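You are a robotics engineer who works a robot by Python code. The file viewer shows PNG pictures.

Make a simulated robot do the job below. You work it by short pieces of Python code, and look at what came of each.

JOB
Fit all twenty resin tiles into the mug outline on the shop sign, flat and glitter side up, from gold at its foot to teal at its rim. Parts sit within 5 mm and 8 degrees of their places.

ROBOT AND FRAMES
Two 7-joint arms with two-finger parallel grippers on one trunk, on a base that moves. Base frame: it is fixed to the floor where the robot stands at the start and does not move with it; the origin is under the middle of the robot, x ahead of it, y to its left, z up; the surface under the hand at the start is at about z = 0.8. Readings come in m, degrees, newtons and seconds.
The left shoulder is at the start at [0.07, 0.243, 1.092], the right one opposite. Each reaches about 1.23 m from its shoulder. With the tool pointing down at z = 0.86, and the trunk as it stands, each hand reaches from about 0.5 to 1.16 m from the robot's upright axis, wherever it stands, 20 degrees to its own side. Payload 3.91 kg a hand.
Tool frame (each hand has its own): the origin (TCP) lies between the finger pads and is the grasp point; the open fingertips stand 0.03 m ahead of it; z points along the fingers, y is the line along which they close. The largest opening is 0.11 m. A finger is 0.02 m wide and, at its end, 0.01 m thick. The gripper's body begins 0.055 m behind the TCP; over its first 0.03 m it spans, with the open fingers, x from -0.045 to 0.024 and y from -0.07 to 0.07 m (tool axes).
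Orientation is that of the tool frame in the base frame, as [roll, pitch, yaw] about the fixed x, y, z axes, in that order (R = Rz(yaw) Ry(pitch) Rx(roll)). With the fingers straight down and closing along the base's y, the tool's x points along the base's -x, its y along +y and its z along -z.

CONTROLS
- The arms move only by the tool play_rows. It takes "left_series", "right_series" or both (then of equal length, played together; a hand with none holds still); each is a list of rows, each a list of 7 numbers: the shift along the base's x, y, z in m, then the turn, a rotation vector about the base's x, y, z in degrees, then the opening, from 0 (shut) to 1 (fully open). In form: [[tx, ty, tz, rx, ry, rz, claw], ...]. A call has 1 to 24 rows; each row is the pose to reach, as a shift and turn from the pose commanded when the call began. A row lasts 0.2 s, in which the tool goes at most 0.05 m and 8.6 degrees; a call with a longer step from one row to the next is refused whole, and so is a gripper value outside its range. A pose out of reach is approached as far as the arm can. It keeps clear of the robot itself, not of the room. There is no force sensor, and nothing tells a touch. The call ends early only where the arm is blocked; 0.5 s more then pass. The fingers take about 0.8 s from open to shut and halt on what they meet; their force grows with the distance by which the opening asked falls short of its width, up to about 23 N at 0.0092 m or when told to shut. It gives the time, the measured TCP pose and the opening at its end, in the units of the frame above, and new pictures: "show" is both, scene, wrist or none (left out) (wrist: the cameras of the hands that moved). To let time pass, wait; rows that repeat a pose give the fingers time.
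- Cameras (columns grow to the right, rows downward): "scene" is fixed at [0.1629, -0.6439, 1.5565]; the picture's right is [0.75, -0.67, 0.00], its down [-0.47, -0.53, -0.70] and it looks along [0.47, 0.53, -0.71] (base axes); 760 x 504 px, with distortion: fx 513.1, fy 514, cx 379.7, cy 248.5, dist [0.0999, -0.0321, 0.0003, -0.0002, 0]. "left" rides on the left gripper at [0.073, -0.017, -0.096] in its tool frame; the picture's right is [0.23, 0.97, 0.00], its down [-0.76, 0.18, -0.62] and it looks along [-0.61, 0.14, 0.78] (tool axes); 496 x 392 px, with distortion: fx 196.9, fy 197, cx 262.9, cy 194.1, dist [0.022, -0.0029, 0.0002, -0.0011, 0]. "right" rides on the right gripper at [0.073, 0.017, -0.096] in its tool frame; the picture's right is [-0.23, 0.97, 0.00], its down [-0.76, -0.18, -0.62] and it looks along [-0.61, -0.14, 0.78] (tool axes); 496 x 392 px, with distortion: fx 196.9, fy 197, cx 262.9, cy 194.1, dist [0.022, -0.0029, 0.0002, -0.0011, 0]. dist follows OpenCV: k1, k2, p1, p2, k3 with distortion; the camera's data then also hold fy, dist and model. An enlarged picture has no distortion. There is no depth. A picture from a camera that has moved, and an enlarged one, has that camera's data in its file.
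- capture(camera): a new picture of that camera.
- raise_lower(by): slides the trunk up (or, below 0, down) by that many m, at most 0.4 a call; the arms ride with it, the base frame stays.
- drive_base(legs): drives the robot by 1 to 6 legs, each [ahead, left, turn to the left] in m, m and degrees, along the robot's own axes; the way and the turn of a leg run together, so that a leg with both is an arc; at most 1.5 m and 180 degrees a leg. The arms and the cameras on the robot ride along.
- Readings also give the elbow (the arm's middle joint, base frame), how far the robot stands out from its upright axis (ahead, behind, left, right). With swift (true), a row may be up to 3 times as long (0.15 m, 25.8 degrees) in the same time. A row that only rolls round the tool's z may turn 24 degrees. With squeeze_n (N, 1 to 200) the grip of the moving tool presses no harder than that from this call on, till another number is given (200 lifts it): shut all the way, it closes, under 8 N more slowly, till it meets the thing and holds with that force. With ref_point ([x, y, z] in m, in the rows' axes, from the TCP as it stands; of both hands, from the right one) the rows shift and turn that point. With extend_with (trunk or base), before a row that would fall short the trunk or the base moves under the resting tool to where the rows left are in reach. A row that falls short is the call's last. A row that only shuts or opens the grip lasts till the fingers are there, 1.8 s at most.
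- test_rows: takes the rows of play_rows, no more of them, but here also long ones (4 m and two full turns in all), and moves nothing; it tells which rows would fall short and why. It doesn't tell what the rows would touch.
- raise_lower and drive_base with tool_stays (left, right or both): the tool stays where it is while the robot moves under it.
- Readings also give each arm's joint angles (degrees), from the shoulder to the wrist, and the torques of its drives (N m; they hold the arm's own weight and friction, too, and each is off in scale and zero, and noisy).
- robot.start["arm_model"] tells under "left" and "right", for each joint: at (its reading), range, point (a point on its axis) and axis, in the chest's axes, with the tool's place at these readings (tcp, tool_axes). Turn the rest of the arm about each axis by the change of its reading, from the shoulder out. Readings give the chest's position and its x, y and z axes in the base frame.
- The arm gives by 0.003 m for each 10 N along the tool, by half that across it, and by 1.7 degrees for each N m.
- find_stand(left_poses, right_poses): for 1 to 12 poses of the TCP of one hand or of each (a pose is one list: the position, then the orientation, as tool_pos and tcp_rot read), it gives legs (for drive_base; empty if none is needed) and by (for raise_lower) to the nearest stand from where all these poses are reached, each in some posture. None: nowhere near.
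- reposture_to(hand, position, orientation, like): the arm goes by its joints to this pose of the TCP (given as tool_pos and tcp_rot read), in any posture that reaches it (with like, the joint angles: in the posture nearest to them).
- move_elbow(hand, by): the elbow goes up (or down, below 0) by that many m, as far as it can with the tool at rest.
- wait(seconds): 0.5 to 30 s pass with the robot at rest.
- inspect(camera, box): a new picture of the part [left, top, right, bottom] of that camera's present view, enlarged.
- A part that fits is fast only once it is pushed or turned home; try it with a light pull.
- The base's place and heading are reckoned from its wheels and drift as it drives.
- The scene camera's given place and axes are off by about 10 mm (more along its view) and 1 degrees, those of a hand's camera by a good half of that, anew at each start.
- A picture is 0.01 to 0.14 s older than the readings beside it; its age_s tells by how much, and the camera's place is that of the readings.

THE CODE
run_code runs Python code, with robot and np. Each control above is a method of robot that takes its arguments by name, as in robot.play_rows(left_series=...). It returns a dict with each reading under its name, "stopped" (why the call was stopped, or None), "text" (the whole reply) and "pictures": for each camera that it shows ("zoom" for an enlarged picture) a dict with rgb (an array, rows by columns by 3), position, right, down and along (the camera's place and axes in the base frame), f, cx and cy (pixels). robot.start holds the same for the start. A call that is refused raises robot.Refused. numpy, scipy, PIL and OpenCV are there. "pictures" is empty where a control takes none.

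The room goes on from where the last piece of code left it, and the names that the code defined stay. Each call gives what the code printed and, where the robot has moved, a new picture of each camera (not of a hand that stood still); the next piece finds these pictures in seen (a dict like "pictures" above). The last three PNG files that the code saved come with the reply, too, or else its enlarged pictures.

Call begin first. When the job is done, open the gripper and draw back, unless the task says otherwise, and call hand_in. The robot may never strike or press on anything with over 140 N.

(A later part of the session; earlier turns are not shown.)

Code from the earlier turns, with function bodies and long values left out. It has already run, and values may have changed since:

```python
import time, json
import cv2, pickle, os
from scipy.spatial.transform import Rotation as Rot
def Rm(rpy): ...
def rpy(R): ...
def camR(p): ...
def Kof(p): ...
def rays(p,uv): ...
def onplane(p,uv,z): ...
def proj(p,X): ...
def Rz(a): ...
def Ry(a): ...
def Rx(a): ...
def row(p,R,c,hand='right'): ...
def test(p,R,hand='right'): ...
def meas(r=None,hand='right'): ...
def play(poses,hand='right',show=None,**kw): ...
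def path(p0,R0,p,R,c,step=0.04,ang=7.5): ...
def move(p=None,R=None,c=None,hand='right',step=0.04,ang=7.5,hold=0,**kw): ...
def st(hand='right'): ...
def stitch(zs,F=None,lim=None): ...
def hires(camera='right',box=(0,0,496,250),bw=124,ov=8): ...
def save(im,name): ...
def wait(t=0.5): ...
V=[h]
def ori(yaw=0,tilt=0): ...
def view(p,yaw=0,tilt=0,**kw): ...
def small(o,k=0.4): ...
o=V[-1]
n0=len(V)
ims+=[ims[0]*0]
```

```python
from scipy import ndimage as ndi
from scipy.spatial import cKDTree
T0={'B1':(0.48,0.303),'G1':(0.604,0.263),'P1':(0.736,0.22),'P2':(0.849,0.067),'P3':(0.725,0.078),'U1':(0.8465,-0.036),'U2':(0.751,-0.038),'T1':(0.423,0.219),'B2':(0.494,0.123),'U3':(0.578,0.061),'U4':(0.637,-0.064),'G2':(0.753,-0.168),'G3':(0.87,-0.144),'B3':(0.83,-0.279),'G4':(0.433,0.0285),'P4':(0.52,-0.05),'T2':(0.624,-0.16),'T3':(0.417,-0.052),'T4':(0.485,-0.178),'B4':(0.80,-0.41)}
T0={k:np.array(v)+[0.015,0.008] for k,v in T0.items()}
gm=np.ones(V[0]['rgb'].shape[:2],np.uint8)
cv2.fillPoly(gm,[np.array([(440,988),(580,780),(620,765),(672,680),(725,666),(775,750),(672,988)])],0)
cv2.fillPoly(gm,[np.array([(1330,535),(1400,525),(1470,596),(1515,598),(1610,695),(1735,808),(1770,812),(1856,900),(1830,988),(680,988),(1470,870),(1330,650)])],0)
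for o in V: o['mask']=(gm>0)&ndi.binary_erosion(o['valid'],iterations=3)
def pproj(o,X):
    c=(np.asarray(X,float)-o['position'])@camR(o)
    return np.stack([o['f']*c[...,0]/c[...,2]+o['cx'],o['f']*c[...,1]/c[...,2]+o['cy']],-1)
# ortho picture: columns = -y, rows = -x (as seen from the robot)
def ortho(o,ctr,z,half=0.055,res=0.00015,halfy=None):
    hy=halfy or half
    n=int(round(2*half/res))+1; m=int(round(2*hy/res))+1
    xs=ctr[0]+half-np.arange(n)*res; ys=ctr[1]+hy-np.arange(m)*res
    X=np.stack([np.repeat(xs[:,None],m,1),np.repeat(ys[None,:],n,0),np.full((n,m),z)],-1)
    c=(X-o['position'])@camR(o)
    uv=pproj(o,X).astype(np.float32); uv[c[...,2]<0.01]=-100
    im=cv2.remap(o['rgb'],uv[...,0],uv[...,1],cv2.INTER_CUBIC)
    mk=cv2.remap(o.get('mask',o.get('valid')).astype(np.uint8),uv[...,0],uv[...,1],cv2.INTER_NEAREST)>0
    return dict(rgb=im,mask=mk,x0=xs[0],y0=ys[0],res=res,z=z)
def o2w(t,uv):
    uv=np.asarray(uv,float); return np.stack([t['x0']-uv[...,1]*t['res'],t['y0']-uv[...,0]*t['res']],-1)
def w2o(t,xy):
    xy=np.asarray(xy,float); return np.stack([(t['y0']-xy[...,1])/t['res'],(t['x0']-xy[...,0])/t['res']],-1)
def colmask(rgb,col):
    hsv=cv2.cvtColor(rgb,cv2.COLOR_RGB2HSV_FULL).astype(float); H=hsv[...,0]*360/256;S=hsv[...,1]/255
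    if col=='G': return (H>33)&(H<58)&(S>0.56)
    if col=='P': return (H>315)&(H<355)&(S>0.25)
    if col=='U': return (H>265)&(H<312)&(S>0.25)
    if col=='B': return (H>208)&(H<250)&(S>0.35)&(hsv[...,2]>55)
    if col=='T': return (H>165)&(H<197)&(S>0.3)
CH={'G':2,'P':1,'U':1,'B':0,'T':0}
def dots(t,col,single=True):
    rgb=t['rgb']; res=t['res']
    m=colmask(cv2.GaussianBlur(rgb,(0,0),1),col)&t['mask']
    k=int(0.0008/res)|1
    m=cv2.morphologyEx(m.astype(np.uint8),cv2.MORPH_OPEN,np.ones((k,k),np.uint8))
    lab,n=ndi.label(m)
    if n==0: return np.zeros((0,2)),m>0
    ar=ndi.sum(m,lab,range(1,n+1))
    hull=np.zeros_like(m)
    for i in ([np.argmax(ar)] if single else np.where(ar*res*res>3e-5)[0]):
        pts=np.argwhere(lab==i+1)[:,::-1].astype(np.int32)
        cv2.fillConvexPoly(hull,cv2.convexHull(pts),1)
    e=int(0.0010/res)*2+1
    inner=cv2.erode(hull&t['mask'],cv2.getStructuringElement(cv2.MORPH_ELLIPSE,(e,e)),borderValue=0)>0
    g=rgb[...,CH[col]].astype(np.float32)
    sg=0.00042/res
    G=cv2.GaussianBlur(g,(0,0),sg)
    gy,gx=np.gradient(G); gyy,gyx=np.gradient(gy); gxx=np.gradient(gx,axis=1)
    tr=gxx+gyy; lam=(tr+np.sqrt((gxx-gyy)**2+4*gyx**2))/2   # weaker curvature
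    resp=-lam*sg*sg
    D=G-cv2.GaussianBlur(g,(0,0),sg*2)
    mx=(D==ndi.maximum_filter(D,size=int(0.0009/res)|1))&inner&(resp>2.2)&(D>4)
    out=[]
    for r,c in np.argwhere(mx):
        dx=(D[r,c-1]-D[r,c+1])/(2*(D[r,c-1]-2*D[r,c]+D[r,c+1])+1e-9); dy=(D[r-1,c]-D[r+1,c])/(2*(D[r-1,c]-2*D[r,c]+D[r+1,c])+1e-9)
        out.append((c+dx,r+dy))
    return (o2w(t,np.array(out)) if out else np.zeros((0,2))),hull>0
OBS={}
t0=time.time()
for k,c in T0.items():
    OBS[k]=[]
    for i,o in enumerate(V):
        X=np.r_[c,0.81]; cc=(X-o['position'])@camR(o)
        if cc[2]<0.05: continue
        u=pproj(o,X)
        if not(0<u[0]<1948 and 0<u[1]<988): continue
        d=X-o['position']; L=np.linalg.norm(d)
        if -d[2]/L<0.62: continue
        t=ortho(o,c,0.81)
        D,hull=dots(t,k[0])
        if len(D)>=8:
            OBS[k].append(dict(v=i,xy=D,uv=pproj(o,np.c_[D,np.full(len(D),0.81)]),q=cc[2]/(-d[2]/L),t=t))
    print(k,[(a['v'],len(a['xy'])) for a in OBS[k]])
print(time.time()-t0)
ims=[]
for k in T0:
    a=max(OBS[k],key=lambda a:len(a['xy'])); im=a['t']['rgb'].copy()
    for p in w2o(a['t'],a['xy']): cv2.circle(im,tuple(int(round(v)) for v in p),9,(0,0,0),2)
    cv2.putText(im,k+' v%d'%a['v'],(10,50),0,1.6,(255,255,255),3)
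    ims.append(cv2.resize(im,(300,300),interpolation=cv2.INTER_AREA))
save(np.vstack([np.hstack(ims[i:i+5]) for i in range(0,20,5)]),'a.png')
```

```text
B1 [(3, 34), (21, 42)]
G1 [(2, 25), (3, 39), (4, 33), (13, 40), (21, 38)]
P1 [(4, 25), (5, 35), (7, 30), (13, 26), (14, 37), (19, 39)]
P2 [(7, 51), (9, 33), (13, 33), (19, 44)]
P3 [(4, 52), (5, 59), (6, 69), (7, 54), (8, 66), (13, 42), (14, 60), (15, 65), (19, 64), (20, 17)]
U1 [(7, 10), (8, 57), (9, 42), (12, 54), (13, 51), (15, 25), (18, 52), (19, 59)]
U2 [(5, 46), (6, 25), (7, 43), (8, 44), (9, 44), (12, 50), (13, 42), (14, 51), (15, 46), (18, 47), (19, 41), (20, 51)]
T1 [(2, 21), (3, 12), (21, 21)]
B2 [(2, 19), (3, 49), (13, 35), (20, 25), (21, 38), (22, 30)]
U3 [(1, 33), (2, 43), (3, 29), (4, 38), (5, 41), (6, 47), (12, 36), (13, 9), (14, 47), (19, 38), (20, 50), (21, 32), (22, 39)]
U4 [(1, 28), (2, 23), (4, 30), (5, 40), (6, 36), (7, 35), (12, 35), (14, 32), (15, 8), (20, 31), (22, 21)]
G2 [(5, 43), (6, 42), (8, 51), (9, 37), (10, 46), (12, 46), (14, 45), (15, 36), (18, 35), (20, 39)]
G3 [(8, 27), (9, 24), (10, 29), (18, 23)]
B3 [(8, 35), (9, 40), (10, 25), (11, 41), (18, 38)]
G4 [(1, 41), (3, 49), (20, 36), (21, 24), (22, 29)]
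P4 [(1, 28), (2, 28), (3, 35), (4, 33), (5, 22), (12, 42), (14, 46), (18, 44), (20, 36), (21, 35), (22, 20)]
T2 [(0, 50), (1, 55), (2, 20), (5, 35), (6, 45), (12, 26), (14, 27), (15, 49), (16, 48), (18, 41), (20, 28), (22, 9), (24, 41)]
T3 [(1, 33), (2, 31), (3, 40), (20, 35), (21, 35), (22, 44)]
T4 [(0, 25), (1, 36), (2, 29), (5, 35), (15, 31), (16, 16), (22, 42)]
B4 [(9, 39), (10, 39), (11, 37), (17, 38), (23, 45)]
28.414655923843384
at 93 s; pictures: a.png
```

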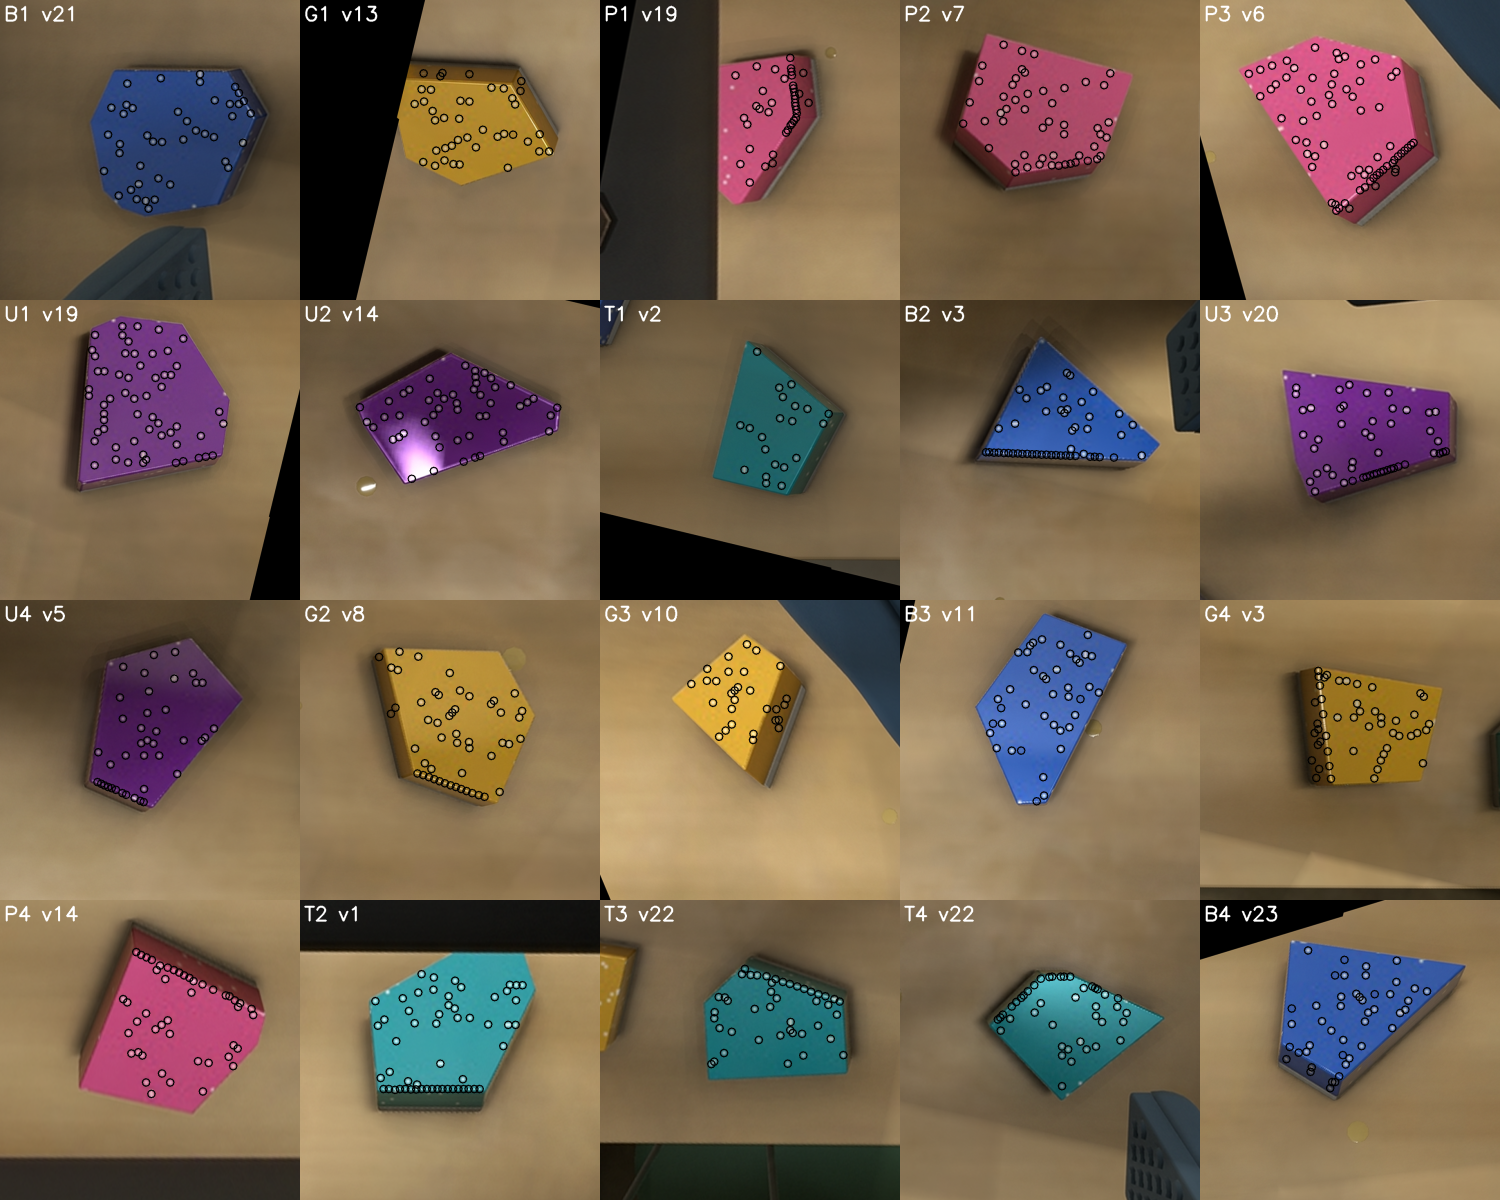

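```python
from scipy.optimize import least_squares
import scipy.sparse as sp
def dechain(D):
    # drop dots that form tight straight chains (edge aliasing)
    if len(D)<5: return np.ones(len(D),bool)
    tr=cKDTree(D); keep=np.ones(len(D),bool)
    for i,p in enumerate(D):
        nb=tr.query_ball_point(p,0.0048)
        if len(nb)>=4:
            Q=D[nb]-p
            for q in Q:
                L=np.linalg.norm(q)
                if L<1e-6: continue
                nrm=np.array([-q[1],q[0]])/L
                on=np.abs(Q@nrm)<0.00025
                if on.sum()>=5: keep[np.array(nb)[on]]=False
    return keep
def match_aff(A,B,maxt=0.02):
    d=(B[None]-A[:,None]).reshape(-1,2); d=d[np.linalg.norm(d,axis=1)<maxt]
    if len(d)<5: return None
    tr=cKDTree(d); cnt=np.array([len(x) for x in tr.query_ball_point(d,0.0007)])
    tb=cKDTree(B); best=None
    for j in np.argsort(-cnt)[:6]:
        P=A+d[j]
        for th in (0.001,0.0008,0.0005,0.0004,0.00035):
            dist,ix=tb.query(P); ok=dist<th
            if ok.sum()<6: break
            c=A[ok].mean(0)
            X=np.c_[A[ok]-c,np.ones(ok.sum())]
            reg=np.diag([0.003,0.003,0])
            M=np.linalg.lstsq(np.r_[X,reg],np.r_[B[ix[ok]]-A[ok],np.zeros((3,2))],rcond=None)[0]
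            P=A+np.c_[A-c,np.ones(len(A))]@M
        dist,ix=tb.query(P); ok=dist<0.00035
        if best is None or ok.sum()>len(best[0]): best=(np.where(ok)[0],ix[ok])
    return best
TR=[] # tracks: (tile,[(view,uv)])
for k in T0:
    ob=OBS[k]
    for a in ob:
        if 'dc' not in a:
            kp=dechain(a['xy']); a['xy']=a['xy'][kp]; a['uv']=a['uv'][kp]; a['dc']=1
    par={}
    def find(x):
        while par.setdefault(x,x)!=x: x=par[x]
        return x
    ne=0
    for i in range(len(ob)):
        for j in range(i+1,len(ob)):
            m=match_aff(ob[i]['xy'],ob[j]['xy'])
            if m is None or len(m[0])<max(10,0.35*min(len(ob[i]['xy']),len(ob[j]['xy']))): continue
            ne+=1
            for a,b in zip(*m): par[find((i,a))]=find((j,b))
    g={}
    for x in list(par): g.setdefault(find(x),[]).append(x)
    n=0
    for L in g.values():
        vs=[i for i,_ in L]
        if len(set(vs))==len(vs) and len(vs)>=2:
            TR.append((k,[(ob[i]['v'],ob[i]['uv'][a]) for i,a in L],np.mean([ob[i]['xy'][a] for i,a in L],0))); n+=1
    print(k,len(ob),ne,n,end=' | ')
oi=np.array([v for t in TR for v,_ in t[1]]); ouv=np.array([u for t in TR for _,u in t[1]]); op=np.array([j for j,t in enumerate(TR) for _ in t[1]])
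NV=len(V); NP=len(TR)
VP=np.array([o['position'] for o in V]); 
def orthon(R):
    u,_,vt=np.linalg.svd(R); return u@vt
VR=np.array([orthon(camR(o)) for o in V])
F0,CX0,CY0=V[0]['f'],V[0]['cx'],V[0]['cy']
def cams(x):
    he=x[:6]; dv=x[12:12+6*NV].reshape(NV,6)
    R=Rot.from_rotvec(dv[:,3:]).as_matrix()@VR@Rot.from_rotvec(he[3:]).as_matrix()
    P=VP+VR@he[:3]+dv[:,:3]
    return P,R,dv
def fun(x):
    P,R,dv=cams(x); z=x[6]; xy=x[12+6*NV:].reshape(-1,2)
    Z=z+x[7]*(xy[:,0]-0.6)+x[8]*(xy[:,1])
    X=np.c_[xy,Z][op]
    c=np.einsum('nij,ni->nj',R[oi],X-P[oi])
    uv=c[:,:2]/c[:,2:]*F0*(1+x[9])+[CX0+x[10],CY0+x[11]]
    return np.r_[((uv-ouv)/0.5).ravel(),(dv[:,:3]/0.0007).ravel(),(dv[:,3:]/0.002).ravel(),x[7:9]/0.005,x[9]/0.01,x[10:12]/4]
x0=np.r_[np.zeros(6),0.81,np.zeros(5),np.zeros(6*NV),np.array([t[2] for t in TR]).ravel()]
S=sp.lil_matrix((len(fun(x0)),len(x0)),dtype=int)
for n in range(len(oi)):
    S[2*n:2*n+2,:12]=1; S[2*n:2*n+2,12+6*oi[n]:18+6*oi[n]]=1; S[2*n:2*n+2,12+6*NV+2*op[n]:14+6*NV+2*op[n]]=1
b=2*len(oi)
for v in range(NV):
    for j in range(3): S[b+3*v+j,12+6*v+j]=1; S[b+3*NV+3*v+j,15+6*v+j]=1
for j in range(5): S[b+6*NV+j,7+j]=1
from scipy.optimize._numdiff import approx_derivative, group_columns
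import scipy.sparse.linalg as spl
def gn(fun,x0,S,nrob,it=15,c=2.0):
    x=x0.copy(); grp=group_columns(S.tocsc())
    for i in range(it):
        r=fun(x); J=approx_derivative(fun,x,method='2-point',abs_step=1e-7,sparsity=(S,grp))
        w=np.ones(len(r)); e=np.linalg.norm(r[:nrob].reshape(-1,2),axis=1)
        cc=max(c,40/2**i)
        w[:nrob]=np.repeat(1/np.sqrt(1+(e/cc)**2),2)
        Jw=sp.diags(w)@J; H=(Jw.T@Jw).tocsc()
        x=x-spl.spsolve(H+sp.eye(len(x))*1e-3,Jw.T@(w*r))
    return x,H
t0=time.time(); xs,H=gn(fun,x0,S,b); print('\n',time.time()-t0)
r=fun(xs); e=np.linalg.norm(r[:b].reshape(-1,2),axis=1)*0.5
print('n',len(e),'median px',np.median(e),'90%',np.percentile(e,90))
cov=np.linalg.inv(H.toarray()); sd=np.sqrt(np.diag(cov))
print('he t mm',xs[:3]*1000,sd[:3]*1000,'r deg',np.degrees(xs[3:6]),np.degrees(sd[3:6])); print('z,slopes,f,c',xs[6:12],sd[6:12])
dv=cams(xs)[2]; print('dv std',dv[:,:3].std(0)*1000,np.degrees(dv[:,3:].std(0)))
```

```text
B1 2 1 31 | G1 5 10 34 | P1 6 15 29 | P2 4 5 46 | P3 10 45 61 | U1 8 21 55 | U2 12 65 50 | T1 3 3 19 | B2 6 15 29 | U3 13 66 42 | U4 11 45 38 | G2 10 45 40 | G3 4 6 23 | B3 5 10 40 | G4 5 10 35 | P4 11 44 40 | T2 13 63 47 | T3 6 15 33 | T4 7 21 33 | B4 5 10 37 | 
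 2.19185733795166
n 4565 median px 0.0473737992430604 90% 0.1363783396403075
he t mm [ 1.3383  1.2461 -1.7288] [0.1687 1.0607 1.8034] r deg [ 0.2289 -0.4935 -0.0594] [0.0635 0.032  0.0393]
z,slopes,f,c [ 0.8141 -0.      0.0002  0.0002 -0.4708 -0.0324] [0.002  0.0004 0.0004 0.0017 0.1159 0.8122]
dv std [0.541  0.5388 0.3557] [0.0449 0.0418 0.0379]
at 93 s; pictures: none, as the robot has not moved
```

```python
fun0=fun
def fun2(x):
    r=fun0(x); r[-5:]=np.r_[x[7:9]/1e-5,x[9]/1e-5,(x[10:12]+0.5)/0.05]; return r
xs,H=gn(fun2,xs,S,b)
r=fun2(xs); e=np.linalg.norm(r[:b].reshape(-1,2),axis=1)*0.5
cov=np.linalg.inv(H.toarray()); sd=np.sqrt(np.diag(cov))
print(np.median(e),'he t mm',xs[:3]*1000,sd[:3]*1000,'r deg',np.degrees(xs[3:6]),np.degrees(sd[3:6]),xs[6],sd[6])
HE_t=xs[:3].copy(); HE_R=Rot.from_rotvec(xs[3:6]).as_matrix(); ZT=xs[6]
def setcam(o,P,R,dc=-0.5):
    n=dict(o); n['position']=P; n['right'],n['down'],n['along']=R.T
    if not o.get('cal'): n['cx']=o['cx']+dc; n['cy']=o['cy']+dc; n['raw']=(np.array(o['position']),orthon(camR(o)))
    n['cal']=True; return n
def cal(o):
    R=orthon(camR(o)); return setcam(o,o['position']+R@HE_t,R@HE_R)
P_,R_,_=cams(xs); W=[setcam(V[i],P_[i],R_[i]) for i in range(NV)]
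XY=xs[12+6*NV:].reshape(-1,2)
DOT={k:np.array([XY[j] for j,t in enumerate(TR) if t[0]==k]) for k in T0}
TI={}
for k in T0:
    c=DOT[k].mean(0); ts=[]
    for a in OBS[k]:
        t=ortho(W[a['v']],c,ZT,half=0.055,res=0.0001); t['v']=a['v']; ts.append(t)
    ms=np.array([(colmask(cv2.GaussianBlur(t['rgb'],(0,0),1),k[0])|(t['rgb'].min(2)>150)) for t in ts]); va=np.array([t['mask'] for t in ts])
    cm=np.array([colmask(cv2.GaussianBlur(t['rgb'],(0,0),1),k[0]) for t in ts])
    # top face: colour in every view that sees the pixel (glare and dots filled by the hull of each view)
    hs=[]
    for t,m in zip(ts,cm):
        m=cv2.morphologyEx((m&t['mask']).astype(np.uint8),cv2.MORPH_OPEN,np.ones((7,7),np.uint8))
        lab,n=ndi.label(m); ar=ndi.sum(m,lab,range(1,n+1)); m=lab==np.argmax(ar)+1
        hs.append(ndi.binary_fill_holes(m))
    hs=np.array(hs)
    frac=(hs&va).sum(0)/np.maximum(va.sum(0),1)
    TI[k]=dict(ts=ts,frac=frac,nv=va.sum(0))
    st_=np.array([t['rgb'] for t in ts]).astype(np.float32); st_[~va]=np.nan
    TI[k]['med']=np.nan_to_num(np.nanmedian(st_,0)).astype(np.uint8)
ims=[]
for k in T0:
    im=TI[k]['med'].copy(); cv2.putText(im,k,(10,70),0,2.4,(255,255,255),4)
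    ims.append(cv2.resize(im,(300,300),interpolation=cv2.INTER_AREA))
save(np.vstack([np.hstack(ims[i:i+5]) for i in range(0,20,5)]),'a.png')
```

```text
0.05114534915702528 he t mm [ 1.3397  1.0691 -1.4102] [0.1666 1.0503 1.6493] r deg [ 0.2466 -0.4969 -0.0587] [0.0247 0.0311 0.039 ] 0.8139214449200571 0.0019662301506541465
code13:36: RuntimeWarning: All-NaN slice encountered
  TI[k]['med']=np.nan_to_num(np.nanmedian(st_,0)).astype(np.uint8)
at 93 s; pictures: a.png
```

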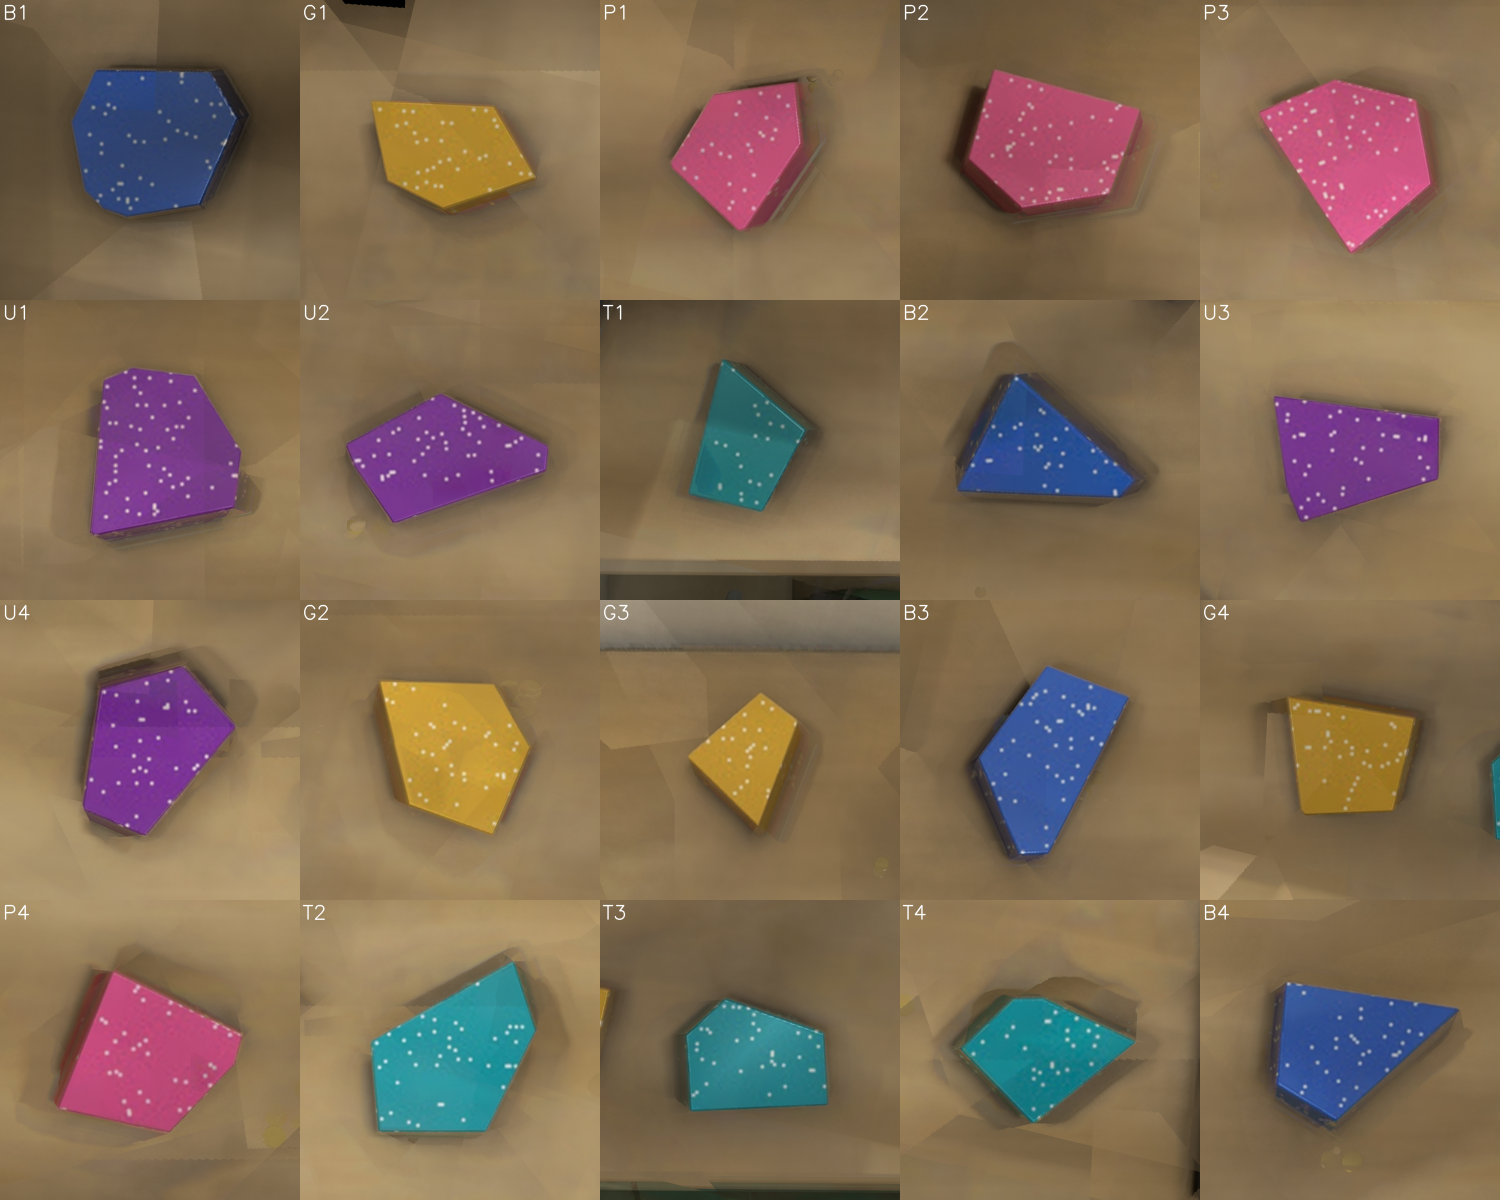

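```python
VI={'B1':[(96,70),(210,71),(236,117),(200,204),(129,215),(103,208),(85,190),(72,122)],
'G1':[(373,102),(494,106),(535,177),(443,208),(387,180)],
'P1':[(715,94),(797,82),(800,143),(741,230),(671,161)],
'P2':[(994,69),(1140,108),(1110,193),(1022,207),(969,158)],
'P3':[(1260,112),(1336,80),(1415,100),(1430,182),(1351,251)],
'U1':[(104,379),(132,368),(194,376),(240,451),(234,506),(93,533)],
'U2':[(346,445),(442,394),(548,446),(546,470),(394,521)],
'T1':[(724,359),(804,431),(762,510),(690,492)],
'B2':[(1016,374),(1133,480),(1120,496),(958,489)],
'U3':[(1274,397),(1439,418),(1438,477),(1302,521),(1288,490)],
'U4':[(101,689),(182,666),(234,727),(145,834),(84,806)],
'G2':[(381,682),(494,684),(529,746),(493,833),(409,803)],
'G3':[(761,692),(796,720),(758,825),(688,757)],
'B3':[(1047,666),(1128,698),(1048,852),(1020,854),(979,760)],
'G4':[(1288,698),(1414,717),(1393,809),(1304,814)],
'P4':[(114,972),(241,1034),(235,1062),(170,1131),(60,1106)],
'T2':[(372,1042),(513,963),(535,1029),(486,1130),(379,1131)],
'T3':[(686,1035),(724,999),(823,1034),(828,1103),(691,1110)],
'T4':[(962,1047),(1012,998),(1042,997),(1135,1041),(1034,1122)],
'B4':[(1287,983),(1459,1010),(1336,1119),(1278,1084)]}
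def area(P): return 0.5*np.sum(P[:,0]*np.roll(P[:,1],-1)-P[:,1]*np.roll(P[:,0],-1))
def centroid(P):
    Q=np.roll(P,-1,0); cr=P[:,0]*Q[:,1]-P[:,1]*Q[:,0]; return ((P+Q)*cr[:,None]).sum(0)/(3*cr.sum())
def sample(o,X):
    uv=pproj(o,X).astype(np.float32)
    im=cv2.remap(o['rgb'].astype(np.float32) if 'f32' not in o else o['f32'],uv[...,0],uv[...,1],cv2.INTER_LINEAR)
    mk=cv2.remap(o['mask'].astype(np.uint8),uv[...,0],uv[...,1],cv2.INTER_NEAREST)>0
    return im,mk
for o in W: o['f32']=o['rgb'].astype(np.float32)
def refine_edge(a,b,z,views,rng=0.0012,side=None):
    L=np.linalg.norm(b-a); t=(b-a)/L; n=np.array([t[1],-t[0]])
    ss=np.linspace(0.12*L,0.88*L,max(8,int(L/0.0004))); dd=np.arange(-rng-0.0005,rng+0.0005,0.00004)
    X=a+ss[:,None,None]*t+dd[None,:,None]*n; X=np.concatenate([X,np.full(X.shape[:2]+(1,),z)],-1)
    acc=[];sil=[]
    for o in views:
        im,mk=sample(o,X)
        if mk.mean()<0.99: continue
        d=o['position']-np.r_[(a+b)/2,z]
        g=np.linalg.norm(ndi.gaussian_filter1d(im,3,axis=1,order=1),axis=2)
        acc.append(g/np.percentile(g.max(1),70)); sil.append(d[:2]@n/d[2])
    acc=np.array(acc); sil=np.array(sil)
    use=sil<-0.03 if side is None else side*sil>0.03
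    flag=use.sum()
    if not use.any(): use[:]=True
    G=np.minimum(acc[use],1.3).mean(0)
    best=None
    offs=np.arange(-rng,rng,0.00004)
    u=(ss-ss[0])/(ss[-1]-ss[0])
    o1,o2=np.meshgrid(offs,offs,indexing='ij')
    idx=np.round((o1[...,None]*(1-u)+o2[...,None]*u-dd[0])/0.00004).astype(int)
    sc=G[np.arange(len(ss)),idx].mean(-1)
    i,j=np.unravel_index(np.argmax(sc),sc.shape)
    return a+ss[0]*t+offs[i]*n,a+ss[-1]*t+offs[j]*n,flag,sc.max()
def isect(l1,l2):
    a,b=l1[:2];c,d=l2[:2]; s_=np.linalg.solve(np.c_[b-a,c-d],c-a); return a+s_[0]*(b-a)
POLY={}
for n,k in enumerate(T0):
    t=TI[k]['ts'][0]; v=(np.array(VI[k],float)-[300*(n%5),300*(n//5)]+0.5)*1101/300-0.5
    P=o2w(t,v)
    if area(P)<0: P=P[::-1]
    vs=[W[a['v']] for a in OBS[k]]
    ls=[refine_edge(P[i],P[(i+1)%len(P)],ZT,vs) for i in range(len(P))]
    Q=np.array([isect(ls[i-1],ls[i]) for i in range(len(P))]); POLY[k]=Q
    print(k,'A %.0f'%(area(Q)*1e6),'shift',(np.linalg.norm(Q-P,axis=1)*1000).round(1),'nsil',[int(l[2]) for l in ls],'len',(np.linalg.norm(np.roll(Q,-1,0)-Q,axis=1)*1000).round(1))
print('total',sum(area(P) for P in POLY.values())*1e6)
ims=[]
for v in (0,16,17,23):
    t=ortho(W[v],(0.61,-0.41),0.822,half=0.15,res=0.0004); ims.append(t['rgb'])
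print(t['x0'],t['y0'])
save(np.vstack([np.hstack(ims[:2]),np.hstack(ims[2:])]),'a.png')
```

```text
B1 A 2558 shift [0.5 0.9 0.5 0.9 0.7 0.4 0.5 0.4] nsil [2, 2, 1, 1, 0, 0, 0, 1] len [24.5  9.6  9.5 26.6 34.4 19.5 41.7 21.8]
G1 A 1628 shift [0.4 0.6 0.3 0.3 1. ] nsil [3, 1, 1, 3, 4] len [22.7 35.5 29.5 45.5 29.3]
P1 A 1623 shift [1.2 1.2 0.7 1.1 0.9] nsil [4, 0, 1, 3, 5] len [36.4 40.4 22.2 30.1 30.5]
P2 A 2151 shift [0.3 0.1 0.2 0.3 0.1] nsil [0, 0, 1, 3, 1] len [26.6 32.5 32.7 55.6 34. ]
P3 A 2363 shift [0.5 0.3 0.4 0.9 0.9] nsil [2, 3, 6, 8, 5] len [38.8 31.2 30.5 30.5 61.5]
U1 A 2527 shift [0.8 0.4 0.3 0.9 0.5 0.5] nsil [0, 3, 3, 4, 5, 4] len [53.1 20.3 33.4 22.8 10.7 56.6]
U2 A 1974 shift [0.3 0.7 0.5 0.9 1.2] nsil [3, 5, 6, 6, 5] len [58.7  8.5 43.6 40.2 33.5]
T1 A 1321 shift [0.6 0.7 0.3 0.9] nsil [3, 1, 1, 2] len [27.2 33.3 39.4 50. ]
B2 A 1511 shift [0.2 0.6 0.2 0.1] nsil [3, 3, 2, 2] len [59.   7.9 58.2 47.5]
U3 A 1939 shift [0.5 0.7 0.7 0.4 0.6] nsil [7, 4, 2, 6, 8] len [12.6 52.5 21.9 61.  34.6]
U4 A 2134 shift [0.7 0.2 0.4 0.5 0.4] nsil [2, 4, 5, 2, 2] len [24.8 51.7 28.9 30.9 44.3]
G2 A 2122 shift [0.3 0.5 0.3 0.2 0.7] nsil [3, 3, 5, 6, 4] len [32.  34.4 26.5 41.6 46.5]
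G3 A 983 shift [0.6 0.2 0.5 0.3] nsil [1, 1, 4, 4] len [36.3 41.2 17.2 35.5]
B3 A 2089 shift [1.6 0.7 0.2 0.8 0.7] nsil [0, 0, 2, 3, 3] len [38.6 10.7 64.5 32.1 41.9]
G4 A 1508 shift [0.7 0.6 0.5 0.5] nsil [3, 2, 1, 2] len [32.8 34.4 46.8 43.1]
P4 A 2316 shift [0.5 0.5 0.8 0.1 0.6] nsil [6, 8, 7, 6, 3] len [40.9 34.4 10.9 52.3 53.8]
T2 A 2467 shift [0.5 0.6 0.6 0.5 0.5] nsil [3, 5, 4, 5, 4] len [38.9 41.  26.6 59.2 32.8]
T3 A 1630 shift [0.3 0.6 0.3 0.7 0.4] nsil [6, 4, 2, 1, 3] len [49.6 25.6 37.6 19.2 27.2]
T4 A 1536 shift [0.4 0.3 0.2 0.9 0.5] nsil [3, 3, 3, 3, 2] len [47.9 37.9 10.4 26.1 37.5]
B4 A 1913 shift [0.2 0.3 0.7 0.2] nsil [0, 2, 5, 1] len [25.4 60.3 63.4 37.2]
total 38290.85917790835
0.76 -0.26
at 93 s; pictures: a.png
```

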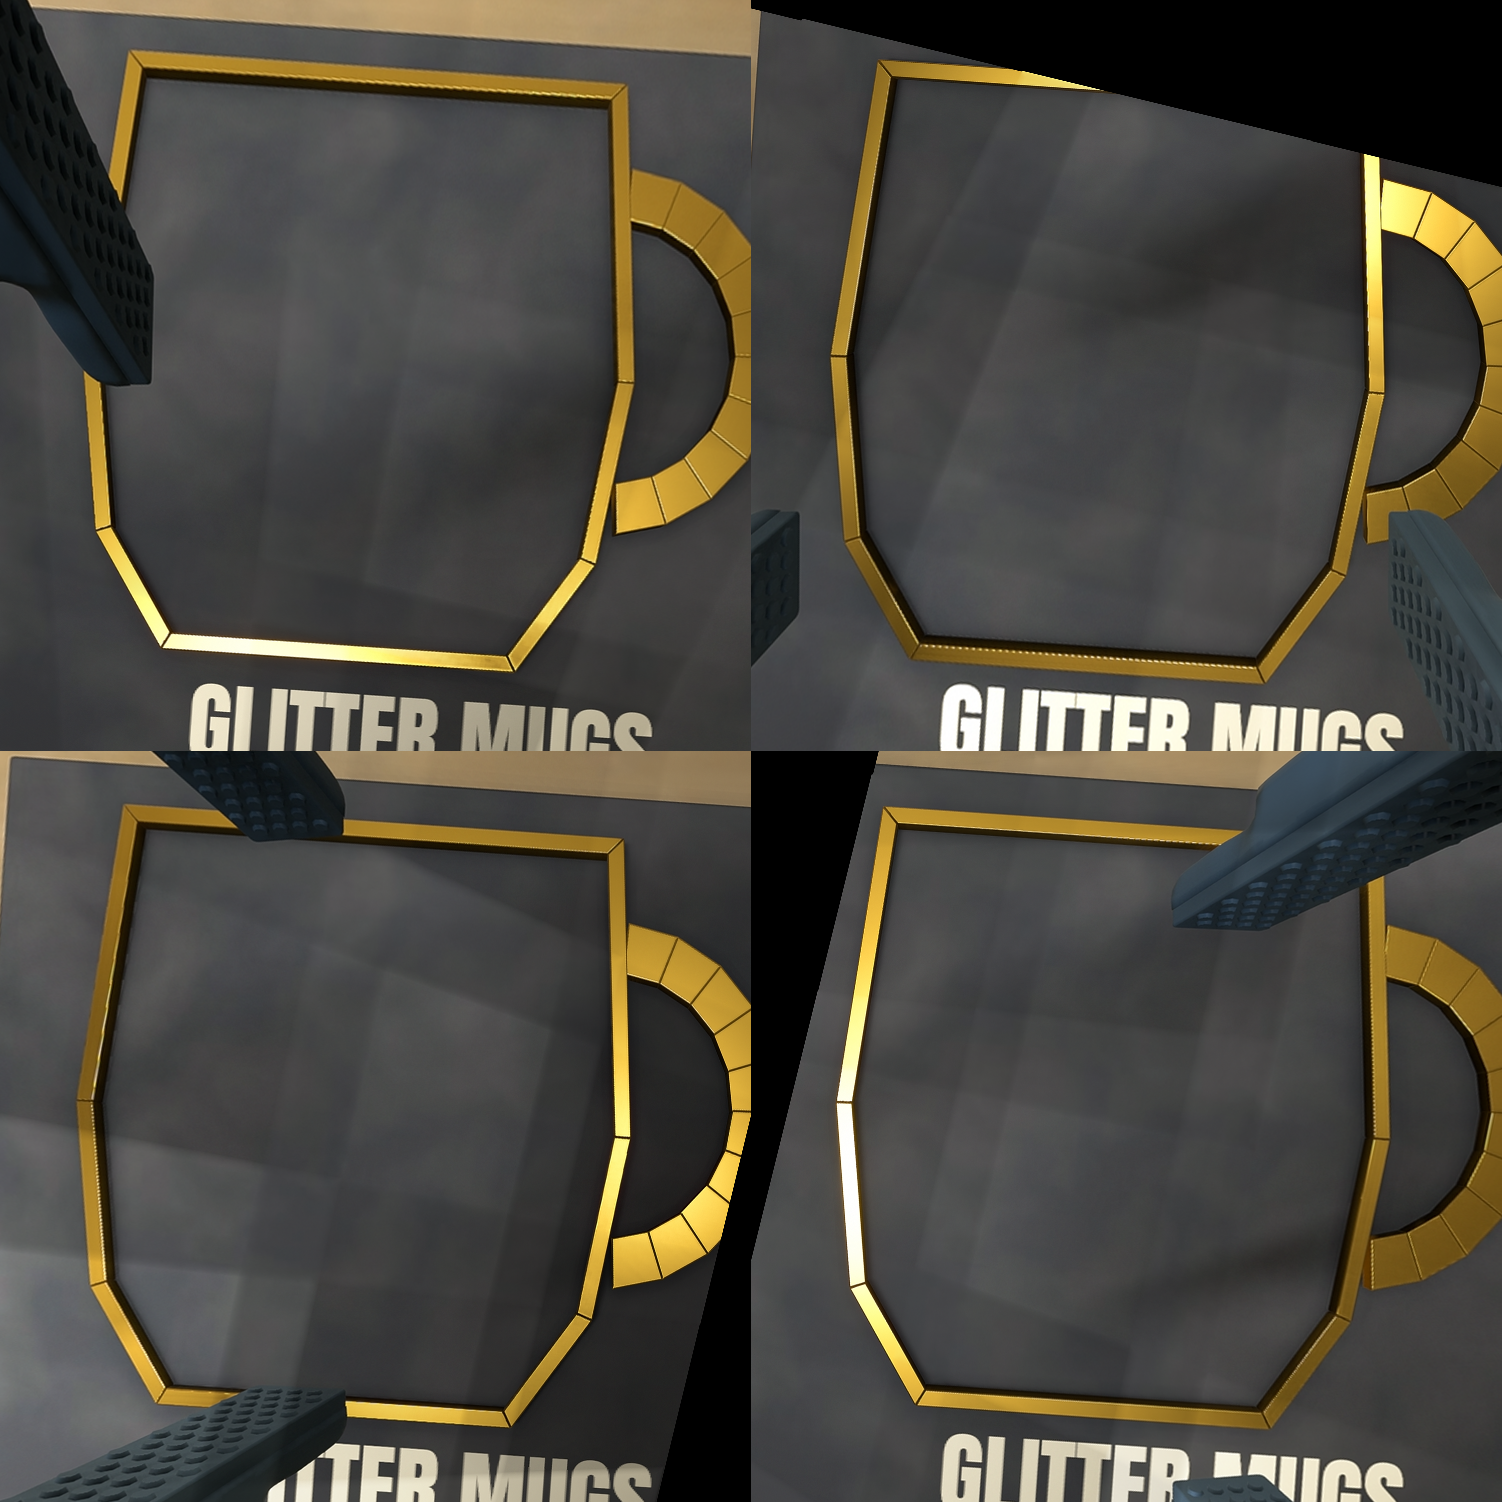

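```python
tt=dict(x0=0.76,y0=-0.26,res=0.0004)
C={0:{'TL':(142,66),'TR':(612,99),'R1':(618,381),'R2':(581,558),'BR':(507,656),'BL':(171,633),'L2':(111,526),'G':(205,684),'sg':(438,704)},
16:{'TL':(891,76),'R1':(1369,392),'R2':(1331,569),'BR':(1256,667),'BL':(921,645),'L2':(860,537),'L1':(847,356)},
17:{'TL':(138,821),'TR':(608,854),'R1':(615,1136),'R2':(578,1314),'BR':(503,1412),'BL':(167,1388),'L2':(106,1281),'L1':(93,1101)},
23:{'TL':(897,823),'R1':(1373,1138),'R2':(1336,1315),'BR':(1263,1413),'BL':(926,1390),'L2':(865,1283),'L1':(852,1102)}}
off={0:(0,0),16:(751,0),17:(0,751),23:(751,751)}
def tri(lines):
    A=np.zeros((3,3));bb=np.zeros(3)
    for o_,d in lines:
        d=d/np.linalg.norm(d); M=np.eye(3)-np.outer(d,d); A+=M; bb+=M@o_
    X=np.linalg.solve(A,bb)
    return X,[np.linalg.norm(np.cross(X-o_,d/np.linalg.norm(d)))*1000 for o_,d in lines]
RIM=[]
for nme in ['TL','L1','L2','BL','BR','R2','R1','TR']:
    L=[]
    for v in C:
        if nme in C[v]:
            X=np.r_[o2w(tt,np.array(C[v][nme])-off[v]),0.822]; L.append((W[v]['position'],X-W[v]['position']))
    X,e=tri(L); RIM.append(X); print(nme,X,np.round(e,2))
RIM=np.array(RIM); print(area(RIM[:,:2])*1e6)
# sign face height from the lettering; table height from the resin drops / wood
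def ncc_z(vs,ctr,zs,half,halfy,hp=6):
    out=[]
    for z in zs:
        ts=[ortho(W[v],ctr,z,half=half,halfy=halfy,res=0.0002) for v in vs]
        m=np.all([t['mask'] for t in ts],0)
        gs=[]
        for t in ts:
            g=t['rgb'].astype(np.float32).mean(2); g=cv2.GaussianBlur(g,(0,0),1)-cv2.GaussianBlur(g,(0,0),hp); g=g[m]; gs.append((g-g.mean())/g.std())
        out.append(np.mean(np.corrcoef(gs)[np.triu_indices(len(gs),1)]))
    return zs[np.argmax(out)],max(out)
zs=np.arange(0.812,0.828,0.0002)
for vs in [(0,16),(0,23),(16,23),(0,1),(0,24)]: print(vs,ncc_z(vs,(0.472,-0.39),zs,0.018,0.05))
```

```text
TL [ 0.7287 -0.3188  0.8279] [0.22 0.09 0.21 0.1 ]
L1 [ 0.6193 -0.3013  0.8277] [0.14 0.14 0.27]
L2 [ 0.5485 -0.3064  0.8277] [0.12 0.23 0.16 0.17]
BL [ 0.5065 -0.3302  0.8278] [0.32 0.44 0.28 0.28]
BR [ 0.4975 -0.4618  0.8279] [0.21 0.33 0.09 0.42]
R2 [ 0.5358 -0.491   0.8275] [0.06 0.21 0.19 0.26]
R1 [ 0.6053 -0.5055  0.8277] [0.05 0.33 0.14 0.29]
TR [ 0.7152 -0.5028  0.8289] [0.02 0.02]
41452.61442201974
(0, 16) (np.float64(0.8223999999999989), np.float64(0.9624097227966515))
(0, 23) (np.float64(0.821799999999999), np.float64(0.8930825631897256))
(16, 23) (np.float64(0.8227999999999989), np.float64(0.8420989800070489))
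(0, 1) (np.float64(0.8221999999999989), np.float64(0.9901289496427516))
(0, 24) (np.float64(0.821199999999999), np.float64(0.8675195724656387))
at 93 s; pictures: none, as the robot has not moved
```

```python
def normals(P):
    e=np.roll(P,-1,0)-P; L=np.linalg.norm(e,axis=1); t=e/L[:,None]; return np.c_[t[:,1],-t[:,0]],t,L
def offset(P,d):
    n,t,L=normals(P); c=(n*P).sum(1)+d
    return np.array([np.linalg.solve(np.array([n[i-1],n[i]]),[c[i-1],c[i]]) for i in range(len(P))])
def R2(a): c,s_=np.cos(a),np.sin(a); return np.array([[c,-s_],[s_,c]])
def tf(P,q): return P@R2(q[2]).T+q[:2]
def sep(A,B):
    nA=normals(A)[0]; nB=normals(B)[0]
    return max(((B@nA.T).min(0)-(nA*A).sum(1)).max(),((A@nB.T).min(0)-(nB*B).sum(1)).max())
CEN={k:centroid(P) for k,P in POLY.items()}
LOC={k:(POLY[k]-CEN[k])*1000 for k in POLY}
EX={k:offset(LOC[k],0.8) for k in LOC}
RIM[7,:2]=onplane(W[0],pproj(W[0],np.r_[o2w(tt,np.array(C[0]['TR'])),0.822]),0.8278)[0,:2]
REG=offset(RIM[:,:2]*1000,-0.3); print(area(REG),sum(area(E) for E in EX.values()))
nR,tR,LR=normals(REG); cR=(nR*REG).sum(1)
def edges_of(placed):
    A=[REG[(np.arange(8)+1)%8]];B=[REG]   # reversed, so that they face like neighbours
    for k,q,P in placed: A.append(P);B.append(np.roll(P,-1,0))
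    return np.vstack(A),np.vstack(B)
def contacts(P,A,B,tol=1.6):
    n,t,L=normals(P); e=B-A; Le=np.linalg.norm(e,axis=1); te=e/Le[:,None]; ne=np.c_[te[:,1],-te[:,0]]
    out=[]
    dot=t@te.T
    for i,j in np.argwhere(dot<-0.99):
        s0=(B[j]-P[i])@t[i]; s1=(A[j]-P[i])@t[i]; lo=max(0,s0); hi=min(L[i],s1)
        if hi-lo<3: continue
        d0=(P[i]+lo*t[i]-A[j])@ne[j]; d1=(P[i]+hi*t[i]-A[j])@ne[j]
        if max(abs(d0),abs(d1))<tol: out.append((i,j,lo,hi,P[i]+lo*t[i],P[i]+hi*t[i],ne[j],d0,d1,s0,s1-L[i]))
    return out
def polish(k,q,A,B):
    for it in range(2):
        P=tf(EX[k],q); cs=contacts(P,A,B,2.5 if it==0 else 1.6)
        if not cs: return q,cs
        J=[];r=[]
        for c in cs:
            w=np.sqrt((c[3]-c[2])/30)
            for p,d in ((c[4],c[7]),(c[5],c[8])):
                a=p-q[:2]; J.append(w*np.r_[c[6],c[6]@[-a[1],a[0]]]); r.append(-w*d)
        J=np.r_[J,np.diag([0.2,0.2,2])]; r=np.r_[r,0,0,0]
        q=q+np.linalg.lstsq(J,r,rcond=None)[0]
    return q,contacts(tf(EX[k],q),A,B,1.2)
def open_corners(placed):
    A,B=edges_of(placed); e=B-A; Le=np.linalg.norm(e,axis=1); te=e/Le[:,None]; ne=np.c_[te[:,1],-te[:,0]]
    def free(p):
        if ((nR@p)-cR).max()>0: return False
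        for k,q,P in placed:
            n=normals(P)[0]
            if (n@p-(n*P).sum(1)).max()<0: return False
        return True
    out=[]
    own=np.r_[[-1]*8,[i for i,pl in enumerate(placed) for _ in pl[2]]]
    for i in range(len(A)):
        for j in range(len(A)):
            if i==j or (own[i]==own[j] and own[i]>=0): continue
            u=-te[i]; v=te[j]; cr=u[0]*v[1]-u[1]*v[0]
            ang=np.arctan2(cr,u@v)
            if ang<0.5 or ang>np.radians(172): continue
            s_=np.linalg.solve(np.c_[te[i],-te[j]],A[j]-A[i]); p=A[i]+s_[0]*te[i]
            if s_[0]>Le[i]+2.5 or s_[0]<5 or s_[1]<-2.5 or s_[1]>Le[j]-5: continue
            bis=(u+v)/np.linalg.norm(u+v)
            if free(p+bis*4) and free(p+u*4+ne[i]*1.8) and free(p+v*4+ne[j]*1.8): out.append((p,u,ang))
    return out,A,B
ANG={}
for k,E in EX.items():
    n,t,L=normals(E); ANG[k]=np.arccos(-(t*np.roll(t,1,0)).sum(1))
def cands(placed,corner,A,B,used):
    p,u,ang=corner; out=[]
    for k in EX:
        if k in used: continue
        n,t,L=normals(EX[k])
        for i in range(len(L)):
            if abs(ANG[k][i]-ang)>np.radians(5): continue
            a=np.arctan2(u[1],u[0])-np.arctan2(t[i,1],t[i,0])+(ang-ANG[k][i])/2
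            q=np.r_[p-R2(a)@EX[k][i],a]
            q,cs=polish(k,q,A,B); P=tf(EX[k],q)
            if len(cs)<2 or (P@nR.T-cR).max()>1.3: continue
            if any(np.linalg.norm(q[:2]-q2[:2])<90 and sep(P,P2)<-1.3 for _,q2,P2 in placed): continue
            sc=0
            for c in cs:
                sc+=(c[3]-c[2])*np.exp(-(c[7]**2+c[8]**2)/1.5)*(0.6 if c[1]<8 else (1 if max(abs(c[9]),abs(c[10]))<2.5 else 0.3))
            out.append((sc,k,q,P))
    return out
t0=time.time()
beam=[(0,[])]
for depth in range(20):
    nxt={}
    for sc0,pl in beam:
        cs,A,B=open_corners(pl); used={k for k,_,_ in pl}
        cs.sort(key=lambda c:c[2])
        for c in cs[:7]:
            for sc,k,q,P in cands(pl,c,A,B,used):
                n=pl+[(k,q,P)]; key=frozenset((kk,int(qq[0]//8),int(qq[1]//8)) for kk,qq,_ in n)
                if key not in nxt or nxt[key][0]<sc0+sc: nxt[key]=(sc0+sc,n)
    if not nxt: break
    beam=sorted(nxt.values(),key=lambda x:-x[0])[:12]
    print(depth,len(nxt),round(beam[0][0]),[k for k,_,_ in beam[0][1]],round(time.time()-t0))
    if time.time()-t0>200: break
COL={'G':(225,175,50),'P':(235,90,150),'U':(140,50,170),'B':(50,90,210),'T':(30,160,165)}
def draw(polys,rim=None,sc=3.5):
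    im=np.full((int(270*sc),int(240*sc),3),50,np.uint8)
    f=lambda P:np.round(np.c_[(-285-P[:,1])*sc,(750-P[:,0])*sc]*16).astype(np.int32)
    cv2.polylines(im,[f(RIM[:,:2]*1000 if rim is None else rim)],True,(255,220,0),1,cv2.LINE_AA,4)
    for k,P in polys.items():
        cv2.fillPoly(im,[f(P)],COL[k[0]],cv2.LINE_AA,4); c=f(centroid(P)[None])[0]//16
        cv2.putText(im,k,(int(c[0])-20,int(c[1])+8),0,0.9,(255,255,255),2)
    return im
save(draw({k:tf(LOC[k],q) for k,q,_ in beam[0][1]}),'a.png')
```

```text
41314.232834167095 41143.572801753064
0 57 53 ['T4'] 0
1 672 132 ['T2', 'B2'] 2
2 737 212 ['T2', 'B2', 'U2'] 4
3 661 284 ['T2', 'B2', 'U2', 'T1'] 6
4 568 364 ['G2', 'P4', 'U3', 'B4', 'T4'] 9
5 474 439 ['G2', 'P4', 'U3', 'P2', 'U1', 'G4'] 11
6 496 524 ['G2', 'P4', 'U3', 'P2', 'U1', 'B4', 'B3'] 14
7 390 620 ['G2', 'P4', 'U3', 'P2', 'U1', 'B4', 'B3', 'T4'] 17
8 338 711 ['G2', 'P4', 'U3', 'P2', 'U1', 'B4', 'B3', 'T4', 'G4'] 20
9 292 791 ['G2', 'P4', 'U3', 'P2', 'U1', 'B4', 'B3', 'T4', 'G4', 'T3'] 23
10 253 851 ['G2', 'P4', 'U3', 'P2', 'U1', 'B4', 'B3', 'T4', 'G4', 'T3', 'T1'] 27
11 220 940 ['G2', 'P4', 'U3', 'P2', 'U1', 'B4', 'B3', 'T4', 'G4', 'T2', 'B1', 'B2'] 30
12 190 1026 ['G2', 'P4', 'U3', 'P2', 'U1', 'B4', 'B3', 'T4', 'G4', 'T2', 'B2', 'T1', 'B1'] 34
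13 182 1108 ['G2', 'P4', 'U3', 'P2', 'U1', 'B4', 'B3', 'T4', 'G4', 'T2', 'B2', 'T1', 'B1', 'T3'] 39
14 132 1177 ['G2', 'P4', 'U3', 'P2', 'U1', 'B4', 'B3', 'T4', 'G4', 'B1', 'U4', 'T2', 'B2', 'T1', 'T3'] 43
15 125 1245 ['G2', 'P4', 'U3', 'P2', 'U1', 'B4', 'B3', 'T4', 'G4', 'B1', 'U4', 'T2', 'B2', 'U2', 'P3', 'T1'] 48
16 85 1328 ['G2', 'P4', 'U3', 'P2', 'U1', 'B4', 'B3', 'T4', 'G4', 'B1', 'U4', 'T2', 'B2', 'T1', 'T3', 'U2', 'P3'] 53
17 33 1403 ['G2', 'P4', 'U3', 'P2', 'U1', 'B4', 'B3', 'T4', 'G4', 'B1', 'U4', 'T2', 'B2', 'T1', 'T3', 'U2', 'P3', 'G1'] 58
18 6 1482 ['G2', 'P4', 'U3', 'P2', 'U1', 'B4', 'B3', 'T4', 'G4', 'B1', 'U4', 'T2', 'B2', 'T1', 'T3', 'U2', 'P3', 'G1', 'G3'] 63
at 93 s; pictures: a.png
```

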